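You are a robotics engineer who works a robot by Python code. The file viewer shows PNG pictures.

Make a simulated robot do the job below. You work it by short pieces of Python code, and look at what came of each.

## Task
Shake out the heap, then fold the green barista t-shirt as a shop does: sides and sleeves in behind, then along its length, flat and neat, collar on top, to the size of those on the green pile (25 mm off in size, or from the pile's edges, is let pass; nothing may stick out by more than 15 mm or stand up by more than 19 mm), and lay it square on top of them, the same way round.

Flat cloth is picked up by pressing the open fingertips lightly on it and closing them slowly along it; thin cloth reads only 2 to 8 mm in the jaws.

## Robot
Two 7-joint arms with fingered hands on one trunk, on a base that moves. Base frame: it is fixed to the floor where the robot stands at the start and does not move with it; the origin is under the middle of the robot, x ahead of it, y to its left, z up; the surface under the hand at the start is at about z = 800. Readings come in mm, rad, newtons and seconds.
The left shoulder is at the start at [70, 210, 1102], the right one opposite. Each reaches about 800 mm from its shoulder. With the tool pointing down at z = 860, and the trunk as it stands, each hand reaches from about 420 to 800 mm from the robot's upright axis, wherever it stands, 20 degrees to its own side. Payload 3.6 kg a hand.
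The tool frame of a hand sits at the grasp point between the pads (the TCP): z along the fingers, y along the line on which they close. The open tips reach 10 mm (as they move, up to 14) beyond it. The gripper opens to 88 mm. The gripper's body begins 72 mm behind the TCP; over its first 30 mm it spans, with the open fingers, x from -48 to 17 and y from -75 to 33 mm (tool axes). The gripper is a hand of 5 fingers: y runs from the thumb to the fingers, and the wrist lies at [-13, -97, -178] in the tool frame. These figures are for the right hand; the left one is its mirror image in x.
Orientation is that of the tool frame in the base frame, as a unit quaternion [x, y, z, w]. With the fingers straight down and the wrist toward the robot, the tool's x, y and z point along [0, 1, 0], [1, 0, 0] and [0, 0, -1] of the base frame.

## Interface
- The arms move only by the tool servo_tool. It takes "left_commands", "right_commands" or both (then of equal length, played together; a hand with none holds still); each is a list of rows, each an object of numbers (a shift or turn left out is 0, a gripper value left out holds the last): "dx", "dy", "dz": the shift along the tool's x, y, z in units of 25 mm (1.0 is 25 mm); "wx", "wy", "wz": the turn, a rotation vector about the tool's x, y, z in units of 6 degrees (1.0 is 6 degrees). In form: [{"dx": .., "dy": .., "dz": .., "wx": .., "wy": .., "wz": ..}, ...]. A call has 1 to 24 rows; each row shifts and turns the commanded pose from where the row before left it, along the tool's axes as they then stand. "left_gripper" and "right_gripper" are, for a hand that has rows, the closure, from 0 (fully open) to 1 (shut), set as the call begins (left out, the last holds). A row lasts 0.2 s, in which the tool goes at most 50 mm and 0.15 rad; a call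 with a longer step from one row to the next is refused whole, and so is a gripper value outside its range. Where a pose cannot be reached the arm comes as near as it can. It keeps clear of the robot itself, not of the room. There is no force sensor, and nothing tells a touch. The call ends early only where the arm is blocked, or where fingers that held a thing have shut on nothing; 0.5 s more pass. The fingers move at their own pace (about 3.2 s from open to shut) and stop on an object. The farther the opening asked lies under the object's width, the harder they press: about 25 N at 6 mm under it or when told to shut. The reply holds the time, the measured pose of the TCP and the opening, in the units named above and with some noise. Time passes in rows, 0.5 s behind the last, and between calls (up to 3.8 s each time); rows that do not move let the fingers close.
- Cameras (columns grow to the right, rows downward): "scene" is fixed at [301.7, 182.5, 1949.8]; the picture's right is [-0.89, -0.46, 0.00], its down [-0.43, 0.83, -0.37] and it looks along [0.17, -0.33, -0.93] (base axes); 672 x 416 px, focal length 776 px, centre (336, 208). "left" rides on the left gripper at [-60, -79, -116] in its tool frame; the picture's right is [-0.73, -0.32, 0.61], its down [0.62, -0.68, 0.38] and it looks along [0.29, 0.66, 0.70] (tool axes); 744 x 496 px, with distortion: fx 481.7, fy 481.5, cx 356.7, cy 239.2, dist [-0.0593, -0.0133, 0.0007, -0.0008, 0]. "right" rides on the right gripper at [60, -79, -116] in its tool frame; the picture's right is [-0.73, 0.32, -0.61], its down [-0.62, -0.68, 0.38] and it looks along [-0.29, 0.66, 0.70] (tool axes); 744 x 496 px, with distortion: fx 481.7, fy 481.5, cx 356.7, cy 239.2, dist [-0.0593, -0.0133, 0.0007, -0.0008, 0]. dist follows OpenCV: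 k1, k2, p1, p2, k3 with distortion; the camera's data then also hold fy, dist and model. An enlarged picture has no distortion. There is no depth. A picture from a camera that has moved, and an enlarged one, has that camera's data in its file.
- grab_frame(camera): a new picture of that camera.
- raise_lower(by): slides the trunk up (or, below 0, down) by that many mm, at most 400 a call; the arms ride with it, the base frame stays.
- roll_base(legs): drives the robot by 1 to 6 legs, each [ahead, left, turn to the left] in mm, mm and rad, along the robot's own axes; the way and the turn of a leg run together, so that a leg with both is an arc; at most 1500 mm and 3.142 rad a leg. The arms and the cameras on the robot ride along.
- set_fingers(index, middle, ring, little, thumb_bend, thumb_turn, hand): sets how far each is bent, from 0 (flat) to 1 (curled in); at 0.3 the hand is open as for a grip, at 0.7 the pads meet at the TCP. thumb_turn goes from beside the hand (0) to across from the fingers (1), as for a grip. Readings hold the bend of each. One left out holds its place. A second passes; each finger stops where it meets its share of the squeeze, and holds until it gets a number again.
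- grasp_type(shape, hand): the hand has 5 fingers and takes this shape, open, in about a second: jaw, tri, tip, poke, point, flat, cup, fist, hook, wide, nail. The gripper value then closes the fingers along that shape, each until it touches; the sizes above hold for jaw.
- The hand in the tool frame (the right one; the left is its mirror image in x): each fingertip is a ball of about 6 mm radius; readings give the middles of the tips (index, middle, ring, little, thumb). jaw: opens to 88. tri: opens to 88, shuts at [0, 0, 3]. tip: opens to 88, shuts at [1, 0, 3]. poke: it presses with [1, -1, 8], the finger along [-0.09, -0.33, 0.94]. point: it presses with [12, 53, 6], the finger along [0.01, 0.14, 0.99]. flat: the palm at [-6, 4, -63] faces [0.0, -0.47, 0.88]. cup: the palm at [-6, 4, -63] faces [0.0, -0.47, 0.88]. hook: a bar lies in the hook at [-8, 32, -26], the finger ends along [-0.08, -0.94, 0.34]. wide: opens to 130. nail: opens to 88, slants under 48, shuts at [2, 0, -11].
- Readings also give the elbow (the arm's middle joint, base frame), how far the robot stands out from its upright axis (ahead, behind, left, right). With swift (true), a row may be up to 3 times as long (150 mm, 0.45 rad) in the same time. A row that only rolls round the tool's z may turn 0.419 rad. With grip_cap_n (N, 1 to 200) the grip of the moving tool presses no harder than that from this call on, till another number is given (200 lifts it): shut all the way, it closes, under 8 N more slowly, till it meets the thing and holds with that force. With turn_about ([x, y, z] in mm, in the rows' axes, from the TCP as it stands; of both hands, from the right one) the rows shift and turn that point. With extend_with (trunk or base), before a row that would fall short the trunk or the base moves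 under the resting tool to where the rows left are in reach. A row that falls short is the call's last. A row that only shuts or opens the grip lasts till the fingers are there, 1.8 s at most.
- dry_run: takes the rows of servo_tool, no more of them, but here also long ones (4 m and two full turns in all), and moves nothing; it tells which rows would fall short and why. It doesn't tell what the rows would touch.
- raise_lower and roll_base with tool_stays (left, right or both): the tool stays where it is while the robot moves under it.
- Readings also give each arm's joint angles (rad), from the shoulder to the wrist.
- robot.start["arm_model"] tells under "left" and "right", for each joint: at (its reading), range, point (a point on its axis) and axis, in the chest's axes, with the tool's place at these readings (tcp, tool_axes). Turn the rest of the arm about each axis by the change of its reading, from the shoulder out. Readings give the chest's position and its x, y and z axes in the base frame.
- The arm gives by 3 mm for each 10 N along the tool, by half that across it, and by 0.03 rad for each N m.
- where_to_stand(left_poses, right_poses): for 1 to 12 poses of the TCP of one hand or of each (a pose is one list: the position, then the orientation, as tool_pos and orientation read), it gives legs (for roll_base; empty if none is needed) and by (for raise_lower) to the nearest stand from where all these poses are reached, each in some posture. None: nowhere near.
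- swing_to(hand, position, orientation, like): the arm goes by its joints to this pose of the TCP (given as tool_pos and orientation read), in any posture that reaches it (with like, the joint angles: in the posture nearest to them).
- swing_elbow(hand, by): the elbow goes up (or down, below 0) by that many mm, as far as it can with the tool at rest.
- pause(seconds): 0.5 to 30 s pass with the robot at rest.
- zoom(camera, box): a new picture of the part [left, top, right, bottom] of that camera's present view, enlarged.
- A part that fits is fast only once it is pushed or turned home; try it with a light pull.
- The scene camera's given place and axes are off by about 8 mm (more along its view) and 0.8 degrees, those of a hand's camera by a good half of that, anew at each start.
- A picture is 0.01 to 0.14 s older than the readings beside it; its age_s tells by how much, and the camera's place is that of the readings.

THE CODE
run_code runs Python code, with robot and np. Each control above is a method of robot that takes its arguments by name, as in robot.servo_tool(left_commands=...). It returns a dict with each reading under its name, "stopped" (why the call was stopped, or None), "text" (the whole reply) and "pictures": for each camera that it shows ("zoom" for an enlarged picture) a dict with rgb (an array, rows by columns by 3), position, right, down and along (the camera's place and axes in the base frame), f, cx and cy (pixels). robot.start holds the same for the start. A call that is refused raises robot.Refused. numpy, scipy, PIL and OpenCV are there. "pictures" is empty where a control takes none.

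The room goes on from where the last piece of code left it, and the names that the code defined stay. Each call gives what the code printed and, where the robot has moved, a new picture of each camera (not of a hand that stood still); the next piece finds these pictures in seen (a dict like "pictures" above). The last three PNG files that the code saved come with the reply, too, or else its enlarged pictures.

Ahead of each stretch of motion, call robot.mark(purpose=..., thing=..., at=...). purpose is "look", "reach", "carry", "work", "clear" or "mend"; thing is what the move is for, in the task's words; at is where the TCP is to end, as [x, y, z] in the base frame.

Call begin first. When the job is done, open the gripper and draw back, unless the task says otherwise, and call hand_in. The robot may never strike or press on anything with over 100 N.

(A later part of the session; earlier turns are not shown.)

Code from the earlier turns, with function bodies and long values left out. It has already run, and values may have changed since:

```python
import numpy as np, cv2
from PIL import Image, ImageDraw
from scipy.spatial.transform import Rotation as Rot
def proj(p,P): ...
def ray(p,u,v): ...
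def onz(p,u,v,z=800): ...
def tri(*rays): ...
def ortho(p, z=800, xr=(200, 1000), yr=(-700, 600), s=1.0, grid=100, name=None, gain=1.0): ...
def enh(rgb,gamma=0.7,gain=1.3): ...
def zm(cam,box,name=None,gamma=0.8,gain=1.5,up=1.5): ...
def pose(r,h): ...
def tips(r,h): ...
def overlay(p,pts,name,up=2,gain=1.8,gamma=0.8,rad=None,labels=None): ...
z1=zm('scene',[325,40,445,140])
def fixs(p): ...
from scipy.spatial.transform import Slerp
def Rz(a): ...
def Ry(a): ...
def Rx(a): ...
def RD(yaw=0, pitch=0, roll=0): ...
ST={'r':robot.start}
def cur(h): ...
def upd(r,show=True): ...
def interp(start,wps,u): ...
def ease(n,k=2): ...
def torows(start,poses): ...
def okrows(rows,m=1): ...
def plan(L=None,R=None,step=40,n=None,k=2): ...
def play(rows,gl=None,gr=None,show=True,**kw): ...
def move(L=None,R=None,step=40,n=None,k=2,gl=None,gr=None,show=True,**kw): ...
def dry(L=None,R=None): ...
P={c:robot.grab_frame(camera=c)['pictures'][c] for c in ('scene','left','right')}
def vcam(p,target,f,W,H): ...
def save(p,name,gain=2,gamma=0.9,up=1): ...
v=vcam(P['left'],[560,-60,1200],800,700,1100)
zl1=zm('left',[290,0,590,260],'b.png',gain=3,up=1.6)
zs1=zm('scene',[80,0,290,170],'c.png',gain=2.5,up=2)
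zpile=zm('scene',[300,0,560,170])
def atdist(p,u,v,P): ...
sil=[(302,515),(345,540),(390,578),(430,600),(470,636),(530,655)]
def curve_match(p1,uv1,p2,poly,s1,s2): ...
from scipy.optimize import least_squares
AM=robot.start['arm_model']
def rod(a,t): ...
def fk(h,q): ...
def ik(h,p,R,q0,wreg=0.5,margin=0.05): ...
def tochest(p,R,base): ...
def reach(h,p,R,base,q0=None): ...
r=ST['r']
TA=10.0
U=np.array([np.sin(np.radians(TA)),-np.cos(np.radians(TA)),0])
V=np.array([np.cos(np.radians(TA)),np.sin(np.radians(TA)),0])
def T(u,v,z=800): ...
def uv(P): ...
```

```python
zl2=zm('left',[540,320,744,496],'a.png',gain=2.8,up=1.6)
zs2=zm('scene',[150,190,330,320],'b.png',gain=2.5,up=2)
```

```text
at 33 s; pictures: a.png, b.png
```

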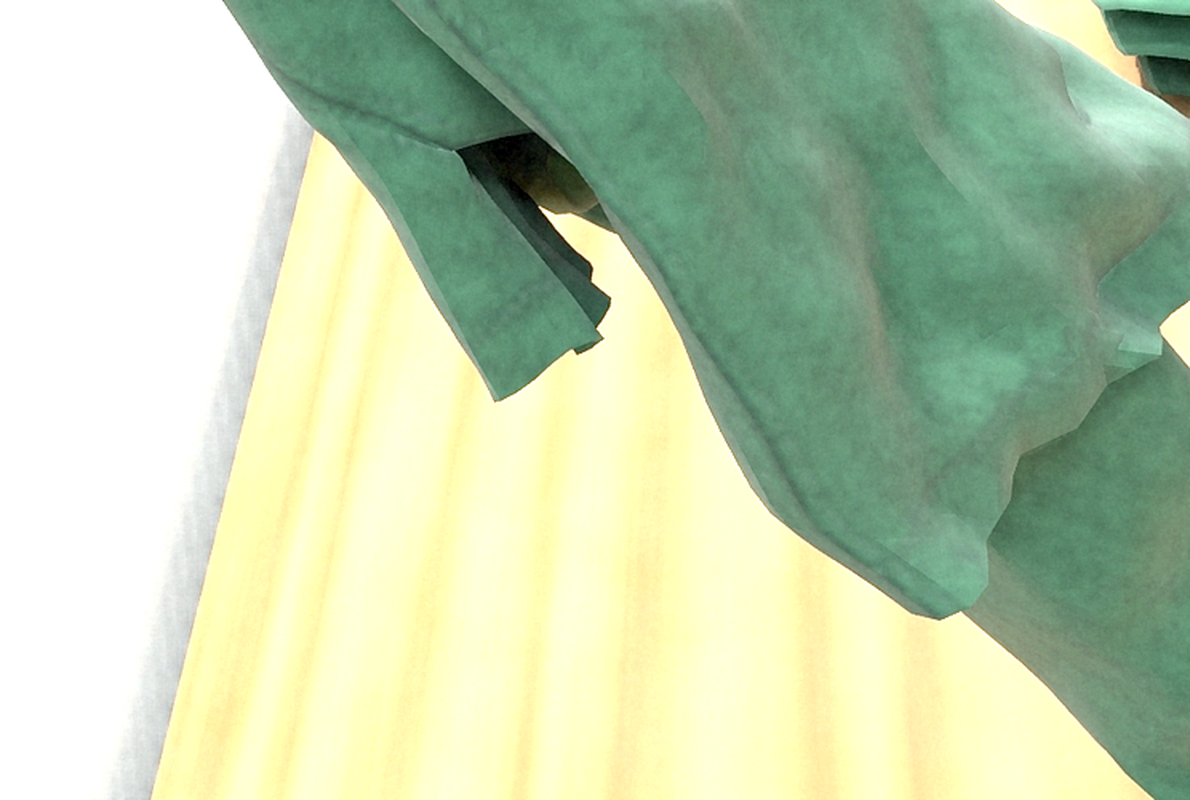

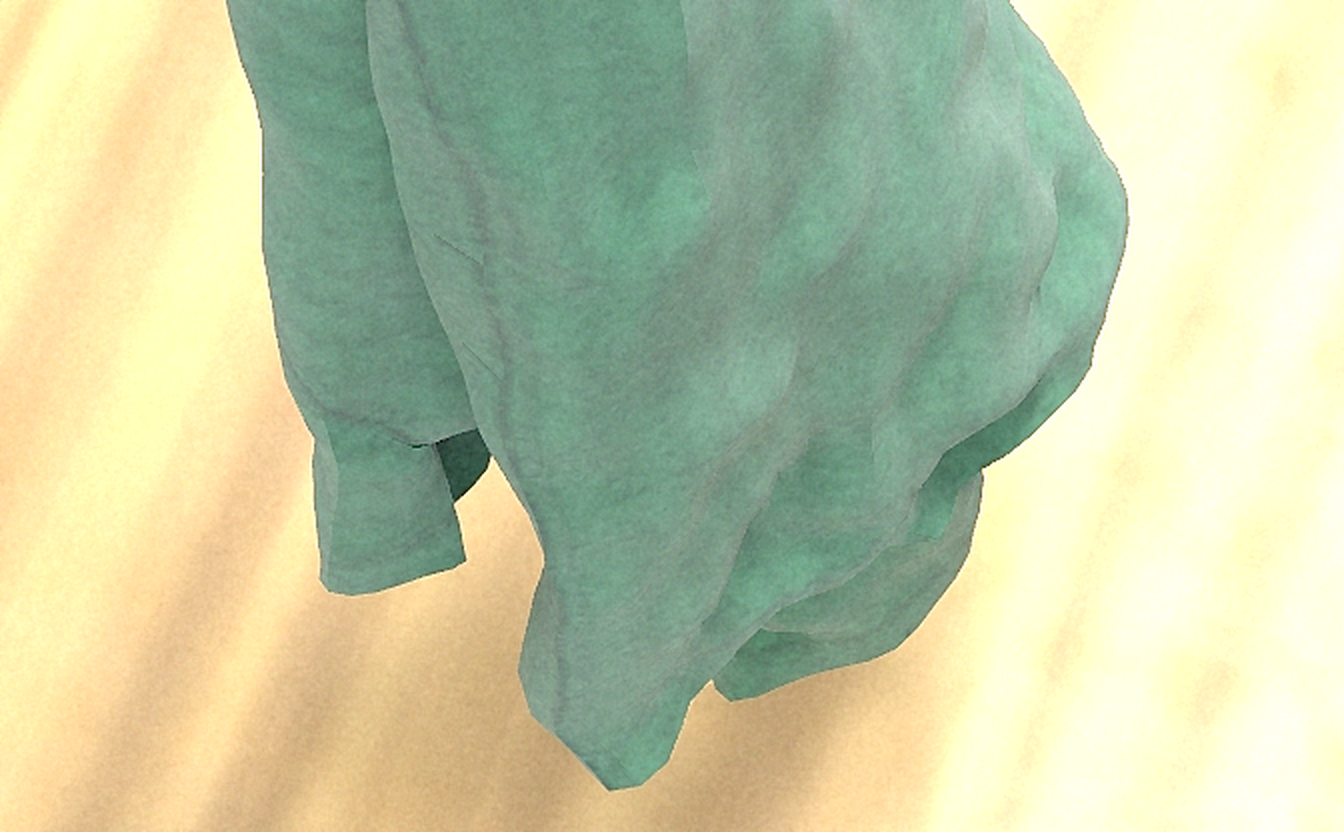

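```python
for n,a,b in [('corner',(940,618),(610,790)),('c2',(987,585),(668,762)),('h1',(988,545),(692,702)),('h2',(1018,457),(778,608)),('h3',(1108,380),(890,548)),('bulge',(772,512),(530,712)),('sl',(497,401),(328,592)),('sl2',(590,340),(465,560)),('ap2',(456,151),(435,443))]:
    print(n,tri(ray(zl2,a[0]/1.6,a[1]/1.6),ray(fixs(zs2),b[0]/2,b[1]/2)))
_=curve_match(zl2,[(905,580),(850,535),(795,490),(750,410),(680,310)],fixs(zs2),[(610,790),(585,760),(560,715),(562,660),(555,580),(535,500),(510,400),(480,220)],1.6,2)
```

```text
corner (array([ 513.65137323,   32.77083659, 1013.23025399]), [1.438686817399322, 1.4386868173995075])
c2 (array([ 507.08066396,   22.61610722, 1010.98728354]), [1.2969172060454246, 1.296917206045384])
h1 (array([ 509.61495596,    9.7016052 , 1008.09113243]), [1.143585060108378, 1.1435850601082729])
h2 (array([ 504.92250178,  -13.94218053, 1008.10742006]), [0.08348025189180525, 0.08348025189179507])
h3 (array([ 490.9868927 ,  -35.39788589, 1006.33518821]), [0.8163187385350954, 0.8163187385349816])
bulge (array([ 528.47893584,   31.67749115, 1042.28213661]), [0.6579425465833176, 0.6579425465833985])
sl (array([ 562.49378204,   35.85211738, 1081.990735  ]), [0.2914709085565429, 0.29147090855662444])
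sl2 (array([ 544.23413446,   19.63169963, 1081.47809171]), [0.33025743196848606, 0.3302574319683793])
ap2 (array([ 545.25477852,   12.55841454, 1130.02713609]), [0.5076183742761236, 0.5076183742763151])
(905, 580) [610. 790.] [ 511.2   35.3 1026.7] 0.7
(850, 535) [595. 772.] [ 512.9   36.1 1040.2] 0.0
(795, 490) [572. 737.] [ 517.7   33.9 1050.4] 0.0
(750, 410) [580. 751.] [ 508.6   40.  1077.5] 0.0
(680, 310) [577. 746.] [ 502.4   44.4 1107.3] 0.0
at 33 s; pictures: none, as the robot has not moved
```

```python
RL2=RD(0,0,-75)
G2=np.array([518,11,1036.]); pre=G2-RL2[:,2]*85
base=(3,0,0,1392)
q=np.array(ST['r']['left_joint angles'])
for p_,R_ in interp(cur('left'),[(pre,RL2),(G2,RL2)],np.linspace(0.1,1,8)):
    q,e1,e2,el=reach('left',p_,R_,base,q); print(p_.round(),q.round(2),round(e1,1),round(e2,1),el.round())
dry(L=[(pre,RL2),(G2,RL2)])
```

```text
[ 424.  268. 1292.] [ 2.56  1.91 -2.52  2.13  2.46 -0.67 -0.94] 0.0 0.0 [  43.  506. 1308.]
[ 452.  254. 1237.] [ 2.29  1.71 -2.52  2.08  2.81 -0.48 -1.15] 16.8 2.7 [  66.  517. 1356.]
[ 476.  232. 1189.] [ 2.19  1.62 -2.52  2.11  2.81 -0.33 -0.96] 46.3 8.1 [  86.  518. 1374.]
[ 495.  202. 1146.] [ 0.38  1.17 -0.77  1.79  2.81 -0.42 -0.97] 0.0 0.0 [ 141.  486. 1273.]
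[ 508.  167. 1110.] [ 0.46  1.04 -0.9   1.7   2.81 -0.36 -0.84] 0.0 0.0 [ 164.  464. 1244.]
[ 516.  127. 1079.] [ 0.49  0.91 -0.98  1.62  2.81 -0.31 -0.7 ] 0.0 0.0 [ 182.  439. 1217.]
[ 518.   83. 1054.] [ 0.49  0.79 -1.03  1.56  2.81 -0.25 -0.59] 0.0 0.0 [ 195.  411. 1193.]
[ 518.   11. 1036.] [ 0.51  0.61 -1.08  1.5   2.77 -0.13 -0.63] 0.0 0.0 [ 212.  366. 1167.]
left hand would fall short: row 1, 2 (row 1: joint 3, 5 at its end (1 is at the shoulder); short by 257.0 mm and 1.03 rad; another posture of the arm reaches the last pose; with extend_with the robot looks for a place from which the rows are in reach)
left fingertips at the last pose, as now bent (base frame): [[567.0, 7.0, 1042.0], [568.0, 9.0, 1028.0], [568.0, 16.0, 1015.0], [566.0, 35.0, 1007.0], [468.0, 9.0, 1037.0]]
at 33 s; pictures: scene
```

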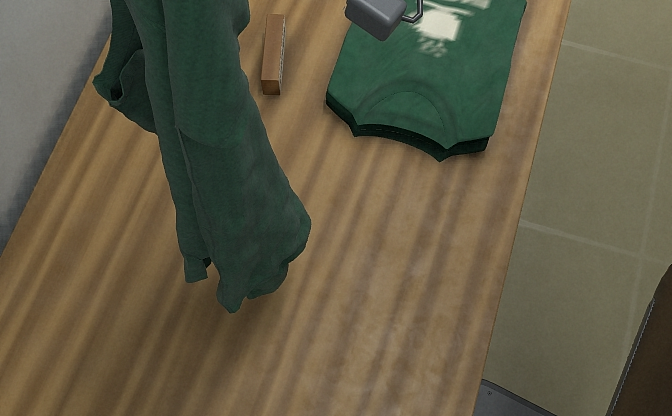

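```python
qs=np.array([1.0,0.8,-1.5,1.6,1.6,-0.8,0.6])
for yaw,pitch,roll in [(0,0,-75),(0,0,-60),(0,0,-45),(20,0,-60),(-20,0,-60),(20,0,-75),(0,20,-60),(0,-20,-60)]:
    R_=RD(yaw,pitch,roll)
    for p_ in (G2-R_[:,2]*85,G2):
        q,e1,e2,el=reach('left',p_,R_,base,qs); print((yaw,pitch,roll),p_.round(),q.round(2),round(e1,1),round(e2,1),el.round())
```

```text
(0, 0, -75) [ 518.   93. 1058.] [ 0.26  0.65 -0.62  1.57  2.04 -0.43 -0.02] 0.0 0.0 [ 159.  384. 1153.]
(0, 0, -75) [ 518.   11. 1036.] [ 0.33  0.5  -0.77  1.5   1.9  -0.29  0.05] 0.0 0.0 [ 181.  340. 1135.]
(0, 0, -60) [ 518.   85. 1078.] [ 0.59  0.87 -1.05  1.77  1.19 -0.26  0.97] 0.0 0.0 [ 204.  430. 1221.]
(0, 0, -60) [ 518.   11. 1036.] [ 0.43  0.57 -0.89  1.65  0.92 -0.36  0.98] 0.0 0.0 [ 200.  358. 1154.]
(0, 0, -45) [ 518.   71. 1096.] [ 0.66  0.83 -1.01  1.91  0.77 -0.64  1.28] 0.0 0.0 [ 222.  420. 1223.]
(0, 0, -45) [ 518.   11. 1036.] [ 0.54  0.59 -0.99  1.74  0.56 -0.63  1.27] 0.0 0.0 [ 223.  361. 1170.]
(20, 0, -60) [ 493.   80. 1078.] [-0.04  0.4  -0.34  2.04  0.41 -0.68  1.21] 0.0 0.0 [  87.  323. 1105.]
(20, 0, -60) [ 518.   11. 1036.] [ 0.03  0.17 -0.42  1.79  0.26 -0.6   1.14] 0.0 0.0 [ 108.  251. 1089.]
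(-20, 0, -60) [ 543.   80. 1078.] [ 0.71  0.69 -0.97  1.38  2.05 -0.7  -0.05] 0.0 0.0 [ 248.  388. 1213.]
(-20, 0, -60) [ 518.   11. 1036.] [ 0.66  0.57 -1.05  1.39  1.93 -0.55  0.  ] 0.0 0.0 [ 248.  356. 1186.]
(20, 0, -75) [ 490.   88. 1058.] [ 0.61  0.92 -1.42  1.87  2.09  0.52  0.28] 0.0 0.0 [ 194.  437. 1223.]
(20, 0, -75) [ 518.   11. 1036.] [-0.01  0.15 -0.37  1.68  0.75 -0.3   0.78] 0.0 0.0 [  95.  247. 1087.]
(0, 20, -60) [ 503.   85. 1076.] [ 0.63  0.93 -1.28  1.79  1.51  0.2   0.41] 0.0 0.0 [ 199.  440. 1230.]
(0, 20, -60) [ 518.   11. 1036.] [ 0.36  0.57 -0.92  1.6   1.28 -0.01  0.33] 0.0 0.0 [ 184.  356. 1145.]
(0, -20, -60) [ 533.   85. 1076.] [ 0.94  0.86 -1.37  1.64  1.6  -0.42  1.  ] 0.0 0.0 [ 253.  425. 1266.]
(0, -20, -60) [ 518.   11. 1036.] [ 0.75  0.65 -1.22  1.6   1.18 -0.47  1.26] 0.0 0.0 [ 255.  376. 1208.]
at 33 s; pictures: none, as the robot has not moved
```

```python
RL2=RD(0,-5,-55); pre=G2-RL2[:,2]*60+[0,45,0]
q1,e1,e2,el=reach('left',pre,RL2,base,qs); print(pre,q1.round(2),e1,e2)
q0=np.array(ST['r']['left_joint angles'])
for t in np.linspace(0,1,9):
    a,B,pts,_=fk('left',q0+(q1-q0)*t); c=np.array([3,0,1392]); print((a+c).round(),B[:,2].round(2),'elbow',(pts[3]+c).round())
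```

```text
[ 520.99942882  105.14912266 1070.28362829] [ 0.74  0.93 -1.2   1.75  1.24 -0.32  1.02] 0.002157248300492327 0.0006717694589827652
[ 397.  271. 1341.] [ 0.41 -0.58 -0.71] elbow [  29.  501. 1296.]
[ 421.  294. 1312.] [ 0.32 -0.47 -0.82] elbow [  36.  513. 1338.]
[ 446.  304. 1287.] [ 0.23 -0.4  -0.89] elbow [  60.  518. 1371.]
[ 473.  299. 1260.] [ 0.16 -0.37 -0.92] elbow [  95.  518. 1390.]
[ 498.  277. 1228.] [ 0.09 -0.39 -0.92] elbow [ 134.  513. 1392.]
[ 518.  241. 1192.] [ 0.04 -0.46 -0.89] elbow [ 172.  501. 1375.]
[ 529.  197. 1152.] [-0.01 -0.56 -0.83] elbow [ 202.  485. 1343.]
[ 530.  149. 1111.] [-0.04 -0.69 -0.72] elbow [ 218.  465. 1298.]
[ 521.  105. 1070.] [-0.05 -0.82 -0.57] elbow [ 217.  440. 1248.]
at 33 s; pictures: none, as the robot has not moved
```

```python
robot.mark(purpose='reach',thing='green t-shirt (hem corner)',at=[float(x) for x in pre])
r=upd(robot.swing_to(hand='left',position=[float(x) for x in pre],orientation=[float(x) for x in Rot.from_matrix(RL2).as_quat()],like=[float(x) for x in q1]))
def grab(*cams): return {c:robot.grab_frame(camera=c)['pictures'][c] for c in (cams or ('scene','left','right'))}
```

```text
t 35.6 stopped None
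  left [521.1, 105.0, 1069.8] [0.613, 0.642, -0.353, 0.297] open 87.8 elbow [213.0, 440.0, 1244.0] q [0.71, 0.929, -1.157, 1.768, 1.222, -0.342, 1.026]
  right [550.4, -67.8, 1628.6] [0.571, 0.679, 0.35, 0.3] open 0.0 elbow [217.0, -372.0, 1609.0] q [2.583, 0.642, -1.892, 1.906, 0.848, -0.99, 1.499]
  base [3.7, 0.3, 0.002] chest [3.6, 0.5, 1391.7]
at 36 s; pictures: scene, left
```

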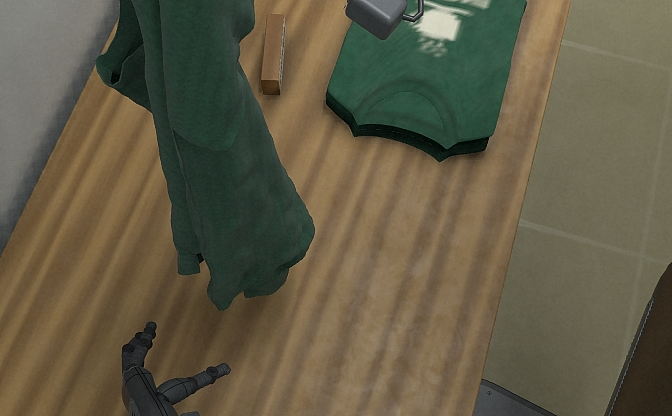

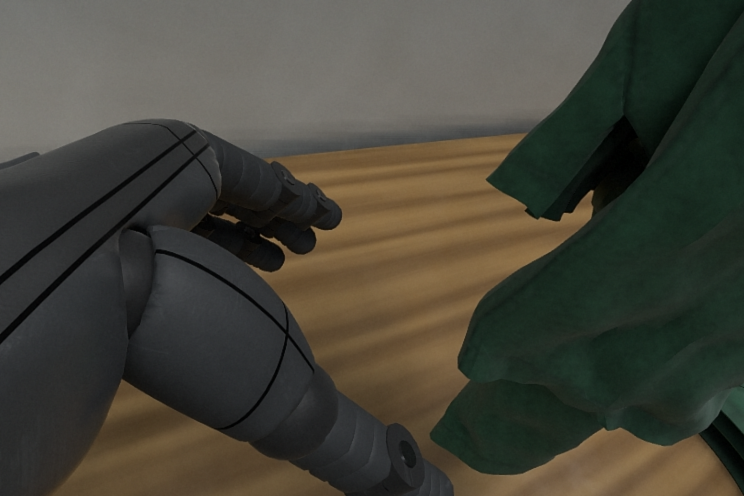

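```python
print('corner',tri(ray(r['pictures']['left'],462,372),ray(fixs(r['pictures']['scene']),221,310)))
zs3=zm('scene',[110,250,300,390]); zl3=zm('left',[400,120,744,480],'b.png',gain=2.8)
overlay(fixs(zs3),list(tips(ST['r'],'left'))+[G2],'a.png',rad=6,gain=2)
CAL=[]
```

```text
Traceback (most recent call last):
  File "code23", line 2, in <module>
    print('corner',tri(ray(r['pictures']['left'],462,372),ray(fixs(r['pictures']['scene']),221,310)))
                           ~~~~~~~~~~~~~^^^^^^^^
KeyError: 'left'
at 36 s; pictures: none, as the robot has not moved
```

```python
print('corner',tri(ray(seen['left'],462,372),ray(fixs(seen['scene']),221,310)))
zs3=zm('scene',[110,250,300,390]); zl3=zm('left',[400,120,744,480],'b.png',gain=2.8)
overlay(fixs(zs3),list(tips(ST['r'],'left'))+[G2],'a.png',rad=6,gain=2)
tips3=tips(ST['r'],'left'); print(proj(fixs(zs3),tips3)*2)
```

```text
corner (array([ 526.4260766 ,   34.23007882, 1010.62574702]), [1.4615271800561698, 1.461527180056146])
[[365.01326778 483.91689655]
 [361.64643681 523.51074362]
 [345.21274582 591.34140662]
 [301.24820938 690.65851246]
 [795.01985842 729.56847345]]
at 36 s; pictures: b.png, a.png
```

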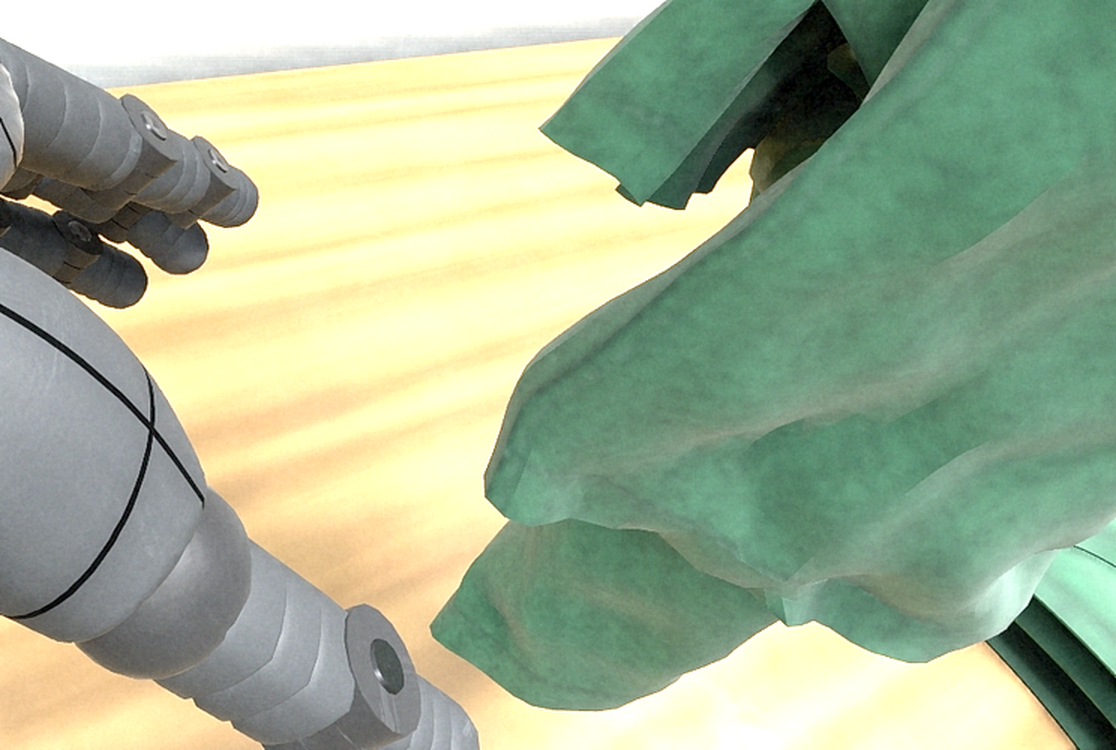

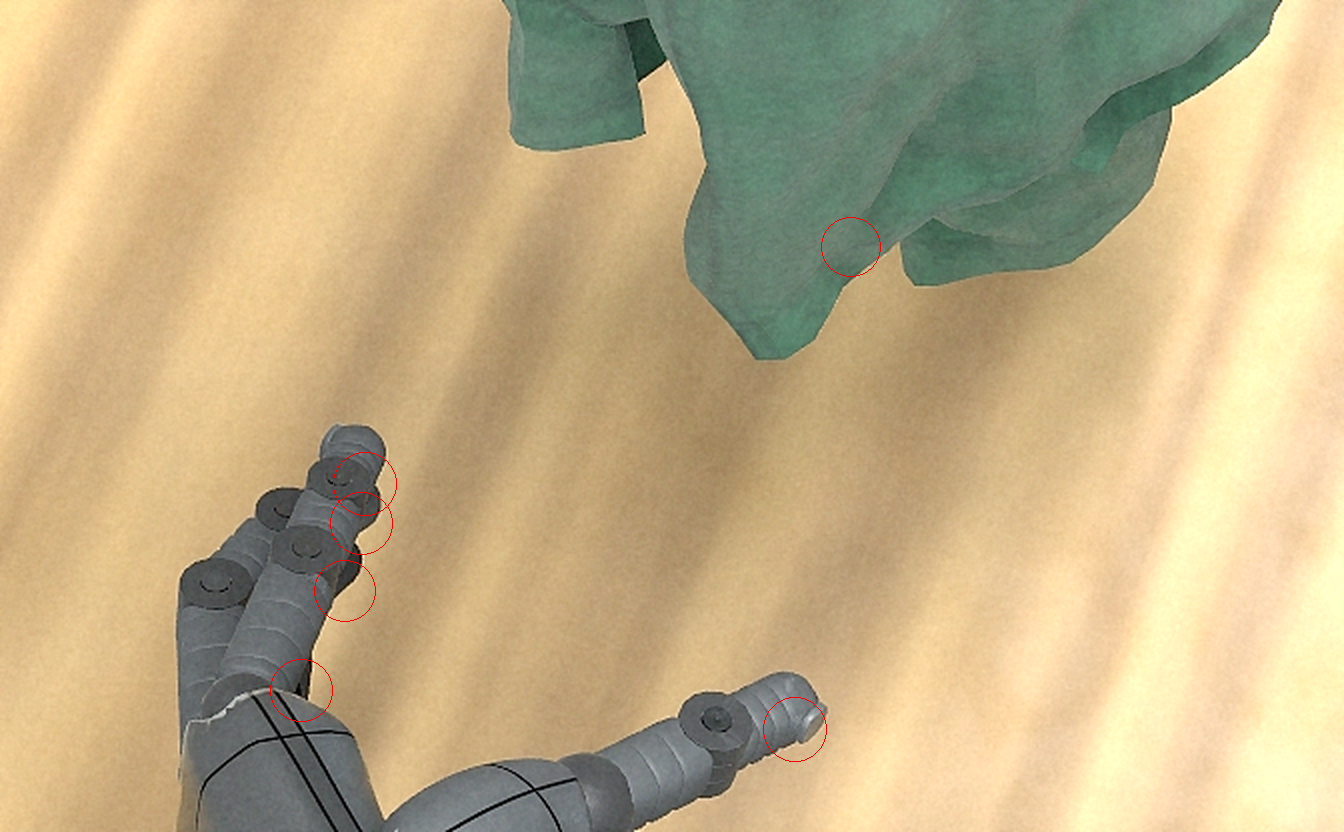

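```python
def addcal(p,P3,u,v,up=2):
    CAL.append((np.array(P3,float),(u/up-p['cx'])/p['f'],(v/up-p['cy'])/p['f']))
t0=tips(robot.start,'right')
addcal(z1,t0[0],308,430); addcal(z1,t0[4],872,655)
addcal(zs3,tips3[0],353,455); addcal(zs3,tips3[4],787,703)
G2=np.array([525,15,1036.])
robot.mark(purpose='reach',thing='green t-shirt (hem corner)',at=[float(x) for x in G2])
r=move(L=[(G2+[0,40,10],RL2),(G2,RL2)],step=25,show=False,gl=0.1)
r=upd(robot.servo_tool(left_commands=[{}]*2,left_gripper=1.0))
print(r['left_bend'],r['left_fingertips'])
```

```text
Traceback (most recent call last):
  File "code25", line 5, in <module>
    addcal(z1,t0[0],308,430); addcal(z1,t0[4],872,655)
    ~~~~~~^^^^^^^^^^^^^^^^^^
  File "code25", line 3, in addcal
    CAL.append((np.array(P3,float),(u/up-p['cx'])/p['f'],(v/up-p['cy'])/p['f']))
    ^^^
NameError: name 'CAL' is not defined
at 36 s; pictures: none, as the robot has not moved
```

```python
CAL=[]
addcal(z1,t0[0],308,430); addcal(z1,t0[4],872,655)
addcal(zs3,tips3[0],353,455); addcal(zs3,tips3[4],787,703)
G2=np.array([525,15,1036.])
robot.mark(purpose='reach',thing='green t-shirt (hem corner)',at=[float(x) for x in G2])
r=move(L=[(G2+[0,40,10],RL2),(G2,RL2)],step=25,show=False,gl=0.1)
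r=upd(robot.servo_tool(left_commands=[{}]*2,left_gripper=1.0))
print(r['left_bend'],r['left_fingertips'])
```

```text
t 43.0 stopped None
  left [525.5, 14.6, 1036.8] [0.612, 0.64, -0.354, 0.301] open 0.0 elbow [229.0, 372.0, 1183.0] q [0.597, 0.635, -1.059, 1.663, 0.833, -0.436, 1.234]
  right [550.4, -68.3, 1628.5] [0.571, 0.679, 0.351, 0.3] open 0.0 elbow [217.0, -372.0, 1609.0] q [2.583, 0.642, -1.892, 1.906, 0.848, -0.99, 1.499]
  base [3.7, 0.3, 0.002] chest [3.7, 0.1, 1391.7]
[0.65, 0.71, 0.72, 0.72, 0.7, 1.0] [[-5.4, 5.9, 4.9], [10.4, -0.8, 4.1], [23.4, -1.7, 0.6], [35.4, 0.1, -9.3], [-0.3, -3.8, 4.5]]
at 43 s; pictures: scene, left
```

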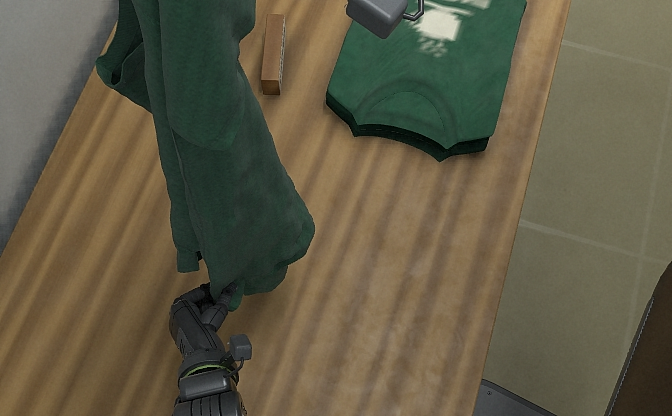

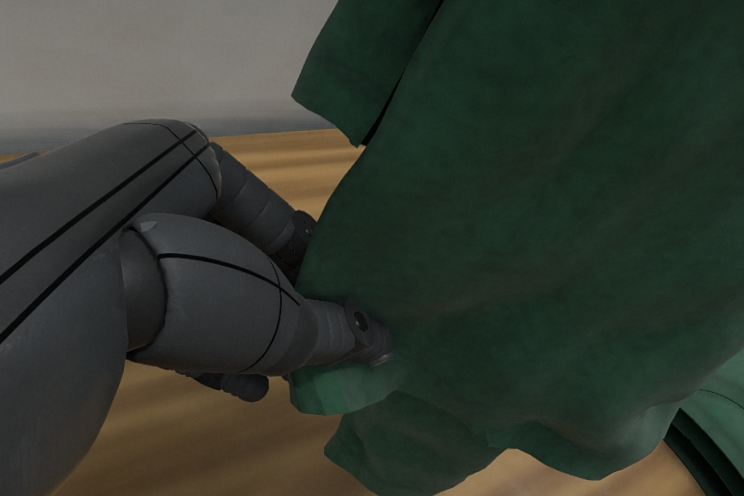

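```python
def checkpath(h,poses,base,q=None,every=1):
    if q is None: q=np.array(ST['r'][h+'_joint angles'])
    for i,(p_,R_) in enumerate(poses):
        q,e1,e2,el=reach(h,p_,R_,base,q)
        if i%every==0 or e1>1 or i==len(poses)-1: print(h,np.round(p_),q.round(2),round(e1,1),round(e2,1),el.round())
    return q
pl,Rl=cur('left'); pr,Rr=cur('right')
m0=(pl+pr)/2; d0=pl-pr; m1=np.array([500,0,1490.]); d1=np.array([0,586,0.])
rv=np.cross(d0,d1); rv=rv/np.linalg.norm(rv)*np.arccos(d0@d1/np.linalg.norm(d0)/np.linalg.norm(d1))
WL=[];WR=[]
sl=Slerp([0,1],Rot.from_matrix([Rl,RD(-5,30)])); sr=Slerp([0,1],Rot.from_matrix([Rr,RD(5,35)]))
for t in np.linspace(0,1,7)[1:]:
    d=Rot.from_rotvec(rv*t).apply(d0); d*= (598-12*t-50*np.sin(np.pi*t))/np.linalg.norm(d)
    m=m0+(m1-m0)*t
    WL.append((m+d/2,sl(t).as_matrix())); WR.append((m-d/2,sr(t).as_matrix()))
checkpath('left',WL,base); checkpath('right',WR,base)
dry(L=WL,R=WR)
```

```text
left [ 520.   83. 1094.] [ 0.61  0.85 -0.98  1.9   0.75 -0.59  1.29] 0.0 0.0 [ 212.  425. 1221.]
left [ 516.  141. 1161.] [ 0.69  1.05 -0.91  2.09  0.77 -0.72  1.28] 0.0 0.0 [ 195.  465. 1270.]
left [ 511.  191. 1234.] [ 0.81  1.21 -0.83  2.21  0.87 -0.85  1.21] 0.0 0.0 [ 177.  491. 1318.]
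left [ 507.  234. 1312.] [ 0.96  1.31 -0.75  2.26  1.01 -0.98  1.07] 0.0 0.0 [ 162.  503. 1355.]
left [ 504.  269. 1397.] [ 1.16  1.32 -0.66  2.22  1.12 -1.18  0.88] 0.0 0.0 [ 166.  504. 1376.]
left [ 500.  293. 1490.] [ 1.53  1.25 -0.76  2.11  1.18 -1.36  0.7 ] 0.0 0.0 [ 187.  496. 1409.]
right [ 543. -128. 1624.] [ 2.62  0.8  -1.92  1.94  0.96 -0.94  1.34] 0.0 0.0 [ 195. -411. 1589.]
right [ 535. -177. 1610.] [ 2.65  0.94 -1.95  1.98  1.06 -0.92  1.2 ] 0.0 0.0 [ 175. -441. 1566.]
right [ 526. -218. 1589.] [ 2.67  1.06 -1.98  2.01  1.14 -0.92  1.07] 0.0 0.0 [ 159. -464. 1541.]
right [ 518. -252. 1563.] [ 2.68  1.17 -2.01  2.05  1.19 -0.94  0.96] 0.0 0.0 [ 145. -481. 1516.]
right [ 509. -278. 1530.] [ 2.68  1.27 -2.03  2.1   1.22 -0.97  0.89] 0.0 0.0 [ 133. -495. 1490.]
right [ 500. -293. 1490.] [ 2.66  1.36 -2.07  2.17  1.2  -1.    0.87] 0.0 0.0 [ 123. -504. 1465.]
every row is in reach
left fingertips at the last pose, as now bent (base frame): [[507.0, 287.0, 1489.0], [502.0, 303.0, 1486.0], [500.0, 317.0, 1489.0], [498.0, 330.0, 1499.0], [498.0, 293.0, 1485.0]]
right fingertips at the last pose, as now bent (base frame): [[505.0, -284.0, 1489.0], [499.0, -301.0, 1486.0], [501.0, -315.0, 1488.0], [498.0, -327.0, 1498.0], [501.0, -293.0, 1489.0]]
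at 43 s; pictures: scene
```

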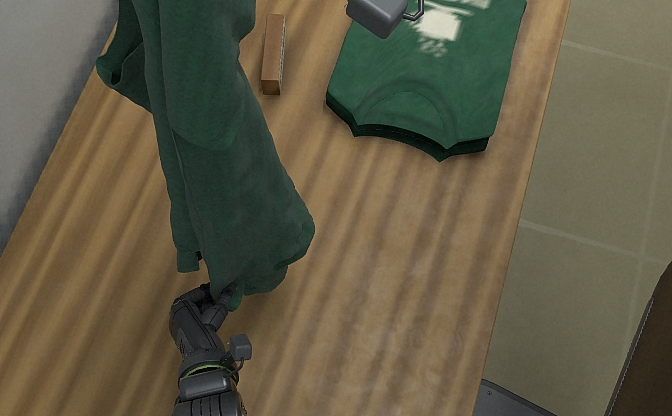

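```python
robot.mark(purpose='work',thing='green t-shirt: spread it between both hands',at=[500,293,1490])
r=move(L=WL,R=WR,step=32)
print(r['left_fingertips'],r['right_fingertips'])
```

```text
t 48.2 stopped None
  left [500.1, 293.8, 1490.1] [0.711, 0.654, 0.173, 0.191] open 0.0 elbow [182.0, 497.0, 1412.0] q [1.566, 1.267, -0.796, 2.11, 1.189, -1.351, 0.71]
  right [500.8, -292.2, 1489.8] [0.643, 0.705, 0.22, 0.201] open 0.0 elbow [125.0, -505.0, 1462.0] q [2.613, 1.367, -2.0, 2.168, 1.203, -1.018, 0.859]
  base [3.7, 0.3, 0.002] chest [2.9, 0.0, 1392.3]
[[-6.2, 7.3, 5.1], [10.6, -1.5, 4.1], [23.4, -1.7, 0.6], [35.4, 0.1, -9.3], [-0.7, -3.1, 3.1]] [[7.3, 4.4, 4.1], [-9.4, -3.6, 2.3], [-22.6, -2.1, 0.6], [-36.0, -0.7, -9.8], [-0.6, 0.3, 2.2]]
at 49 s; pictures: scene, right, left
```

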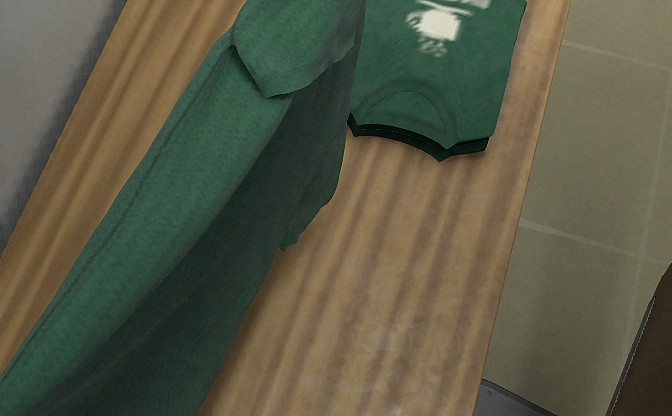

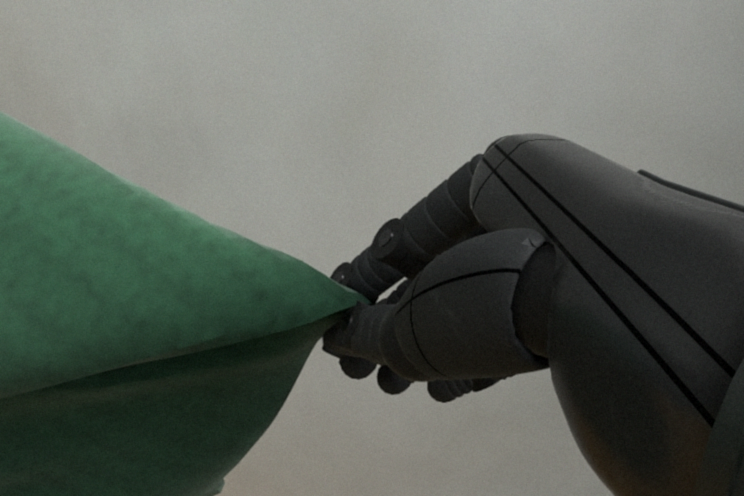

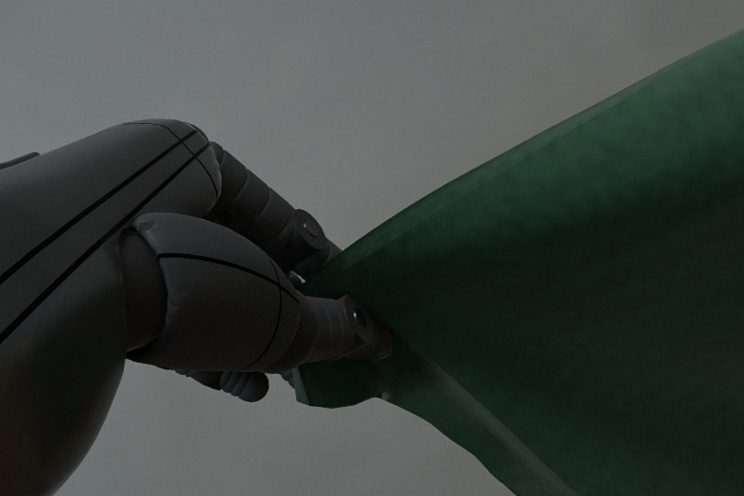

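```python
robot.mark(purpose='work',thing='green t-shirt: shake it out',at=[500,293,1490])
pl,Rl=cur('left'); pr,Rr=cur('right')
offs=[(15,8,45),(-15,8,-25),(20,8,50),(-15,8,-25),(20,8,50),(-10,8,-15),(0,3,0),(0,0,0)]
rows={'left':torows(cur('left'),[(pl+[a,-b,c],Rl) for a,b,c in offs]),'right':torows(cur('right'),[(pr+[a,b,c],Rr) for a,b,c in offs])}
r=play(rows,swift=True)
print(r['left_fingertips'],r['right_fingertips'])
```

```text
t 51.2 stopped None
  left [500.3, 293.5, 1490.2] [0.711, 0.654, 0.173, 0.191] open 0.0 elbow [158.0, 502.0, 1440.0] q [1.979, 1.333, -1.272, 2.11, 1.244, -1.227, 0.759]
  right [500.2, -291.9, 1489.6] [0.643, 0.704, 0.223, 0.203] open 0.0 elbow [125.0, -506.0, 1460.0] q [2.59, 1.375, -1.976, 2.176, 1.194, -1.019, 0.862]
  base [3.7, 0.3, 0.002] chest [3.1, 0.0, 1392.4]
[[-6.2, 7.3, 5.1], [10.6, -1.5, 4.1], [23.4, -1.7, 0.6], [35.4, 0.1, -9.3], [-0.7, -3.1, 3.1]] [[7.3, 4.4, 4.1], [-9.4, -3.6, 2.3], [-22.6, -2.1, 0.6], [-36.0, -0.7, -9.8], [-0.6, 0.3, 2.2]]
at 52 s; pictures: scene
```

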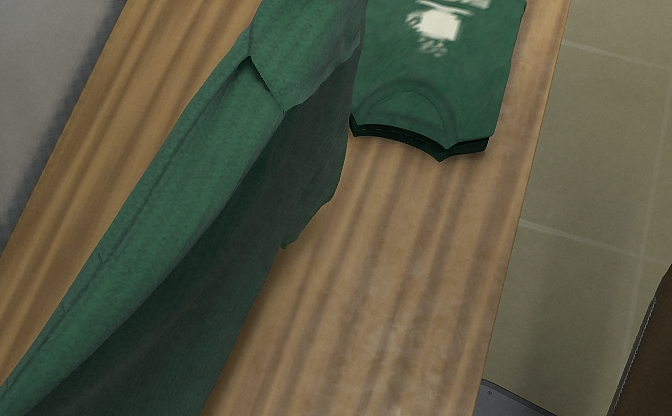

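```python
P=grab()
save(P['scene'],'a.png',2.6,0.8,2); save(P['right'],'b.png',2.6,0.8,1.3); save(P['left'],'c.png',3,0.8,1.3)
print(ST['r']['stands out'])
```

```text
[520.0, 270.0, 570.0, 580.0]
at 54 s; pictures: a.png, b.png, c.png
```

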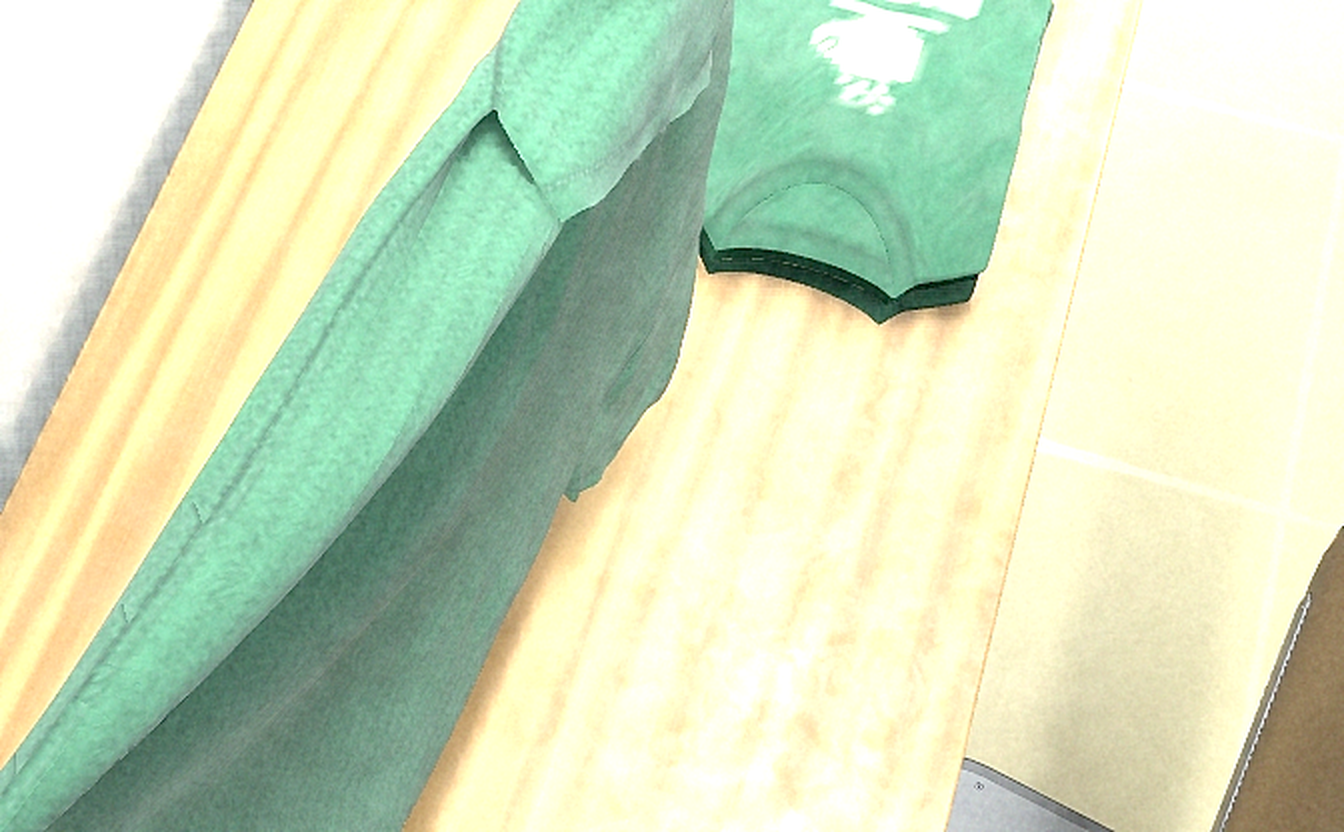

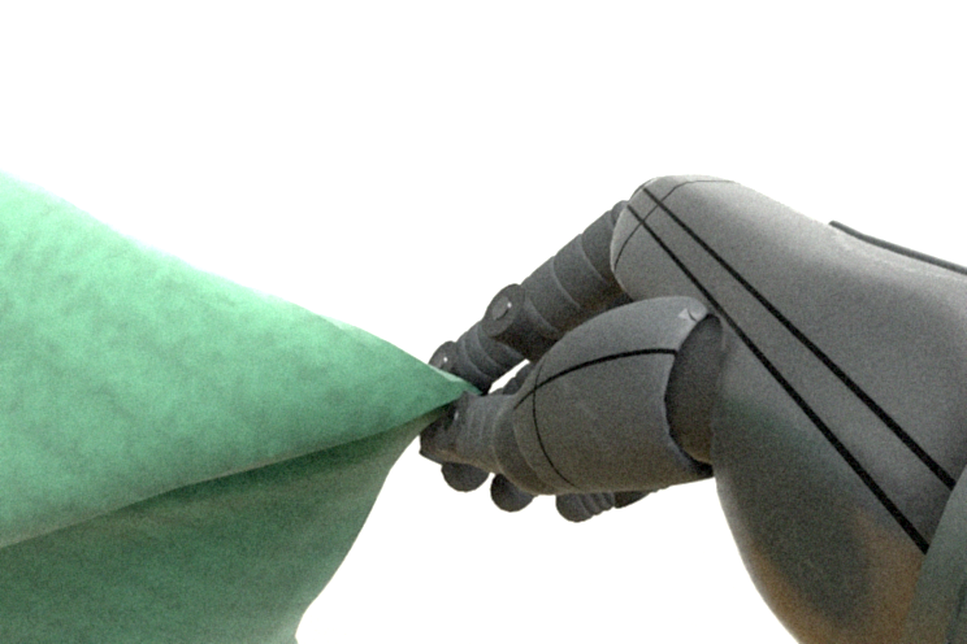

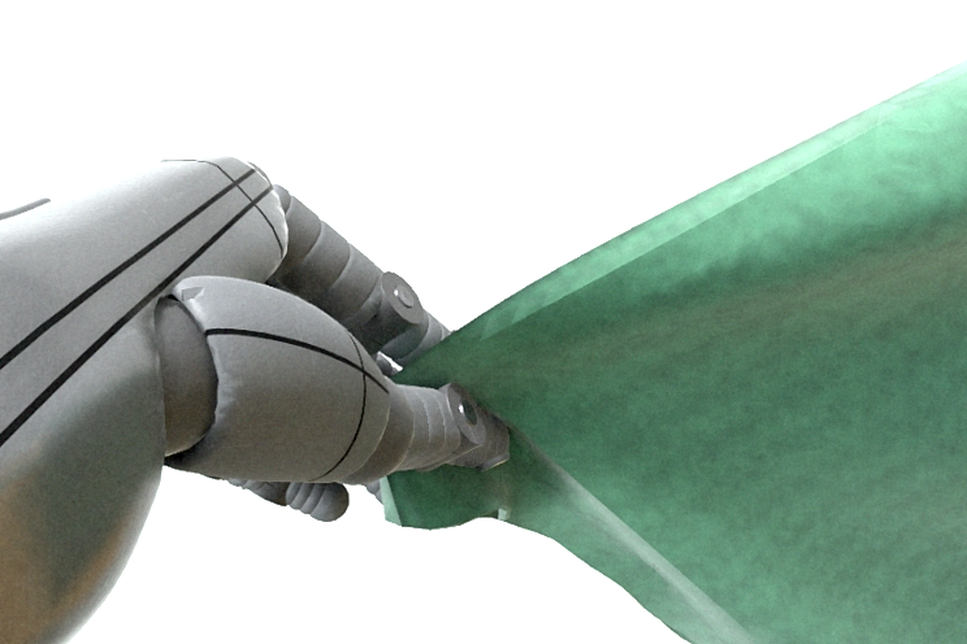

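```python
def basepose():
    x,y,h=ST['r']['robot x, y, heading']; return (x,y,np.degrees(h),ST['r']['chest position'][2])
def leg_to(u,v,hd):
    x,y,h,_=basepose(); tgt=T(u,v,0); dh=np.radians(hd-h)
    d=Rz(-(h+hd)/2)@(tgt-[x,y,0])
    k=1 if abs(dh)<1e-3 else (dh/2)/np.sin(dh/2)
    return [float(d[0]*k),float(d[1]*k),float(dh)]
def mark(purpose,thing,at): robot.mark(purpose=purpose,thing=thing,at=[float(x) for x in at])
mark('work','green t-shirt: lay it out flat, face down',T(-273,110,1170))
lg=leg_to(20,-390,TA); print(lg)
r=upd(robot.roll_base(legs=[lg]))
print(uv(r['left_tool_pos']),uv(r['right_tool_pos']))
```

```text
[-391.0233928380661, -53.566919277845805, 0.17253292519943295]
t 57.1 stopped None
  left [58.2, 289.0, 1489.7] [0.651, 0.714, 0.189, 0.175] open 0.0 elbow [-316.0, 434.0, 1440.0] q [1.977, 1.332, -1.274, 2.108, 1.243, -1.225, 0.757]
  right [160.0, -287.2, 1489.5] [0.579, 0.758, 0.239, 0.182] open 0.0 elbow [-173.0, -564.0, 1461.0] q [2.588, 1.372, -1.976, 2.173, 1.192, -1.018, 0.864]
  base [-383.7, -86.9, 0.18] chest [-381.1, -86.8, 1392.4]
[-274.50311668  107.50013457 1489.7       ] [ 310.62049509  107.69748386 1489.5       ]
at 57 s; pictures: scene, right, left
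```

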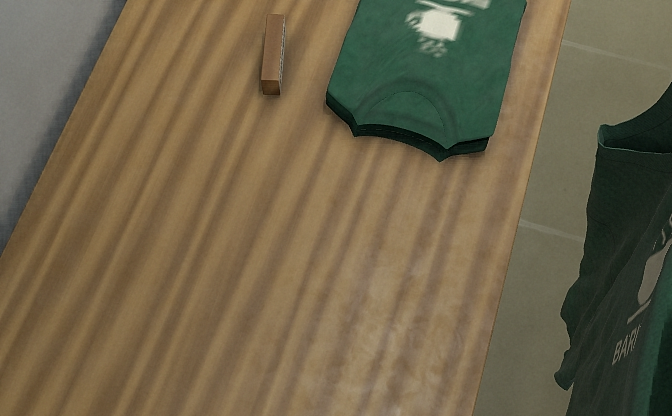

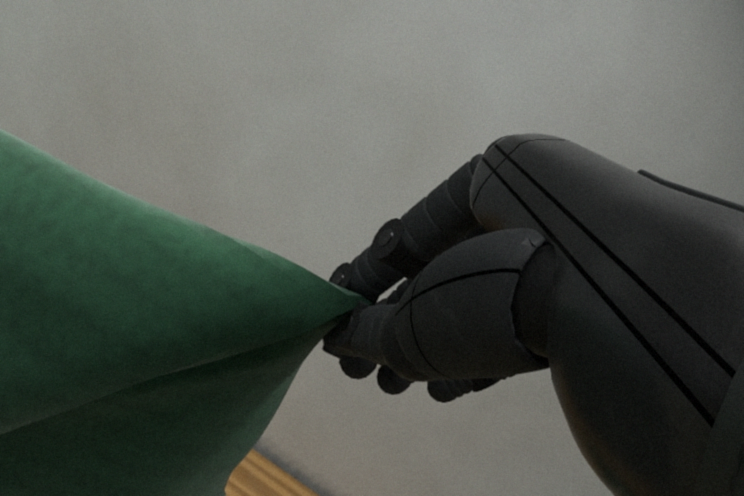

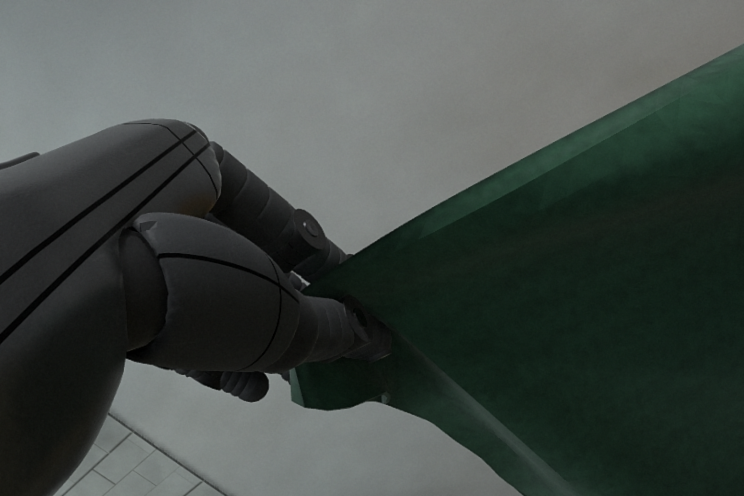

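```python
EMPTY=grab('scene')['scene']
zpile=zm('scene',[300,0,560,170],'a.png',gain=2,up=2)
zpile2=zm('scene',[318,70,498,170])
zsign=zm('scene',[220,0,340,110])
zh=zm('scene',[470,90,672,416],'b.png',gain=2.6,up=2)
```

```text
at 61 s; pictures: a.png, b.png
```

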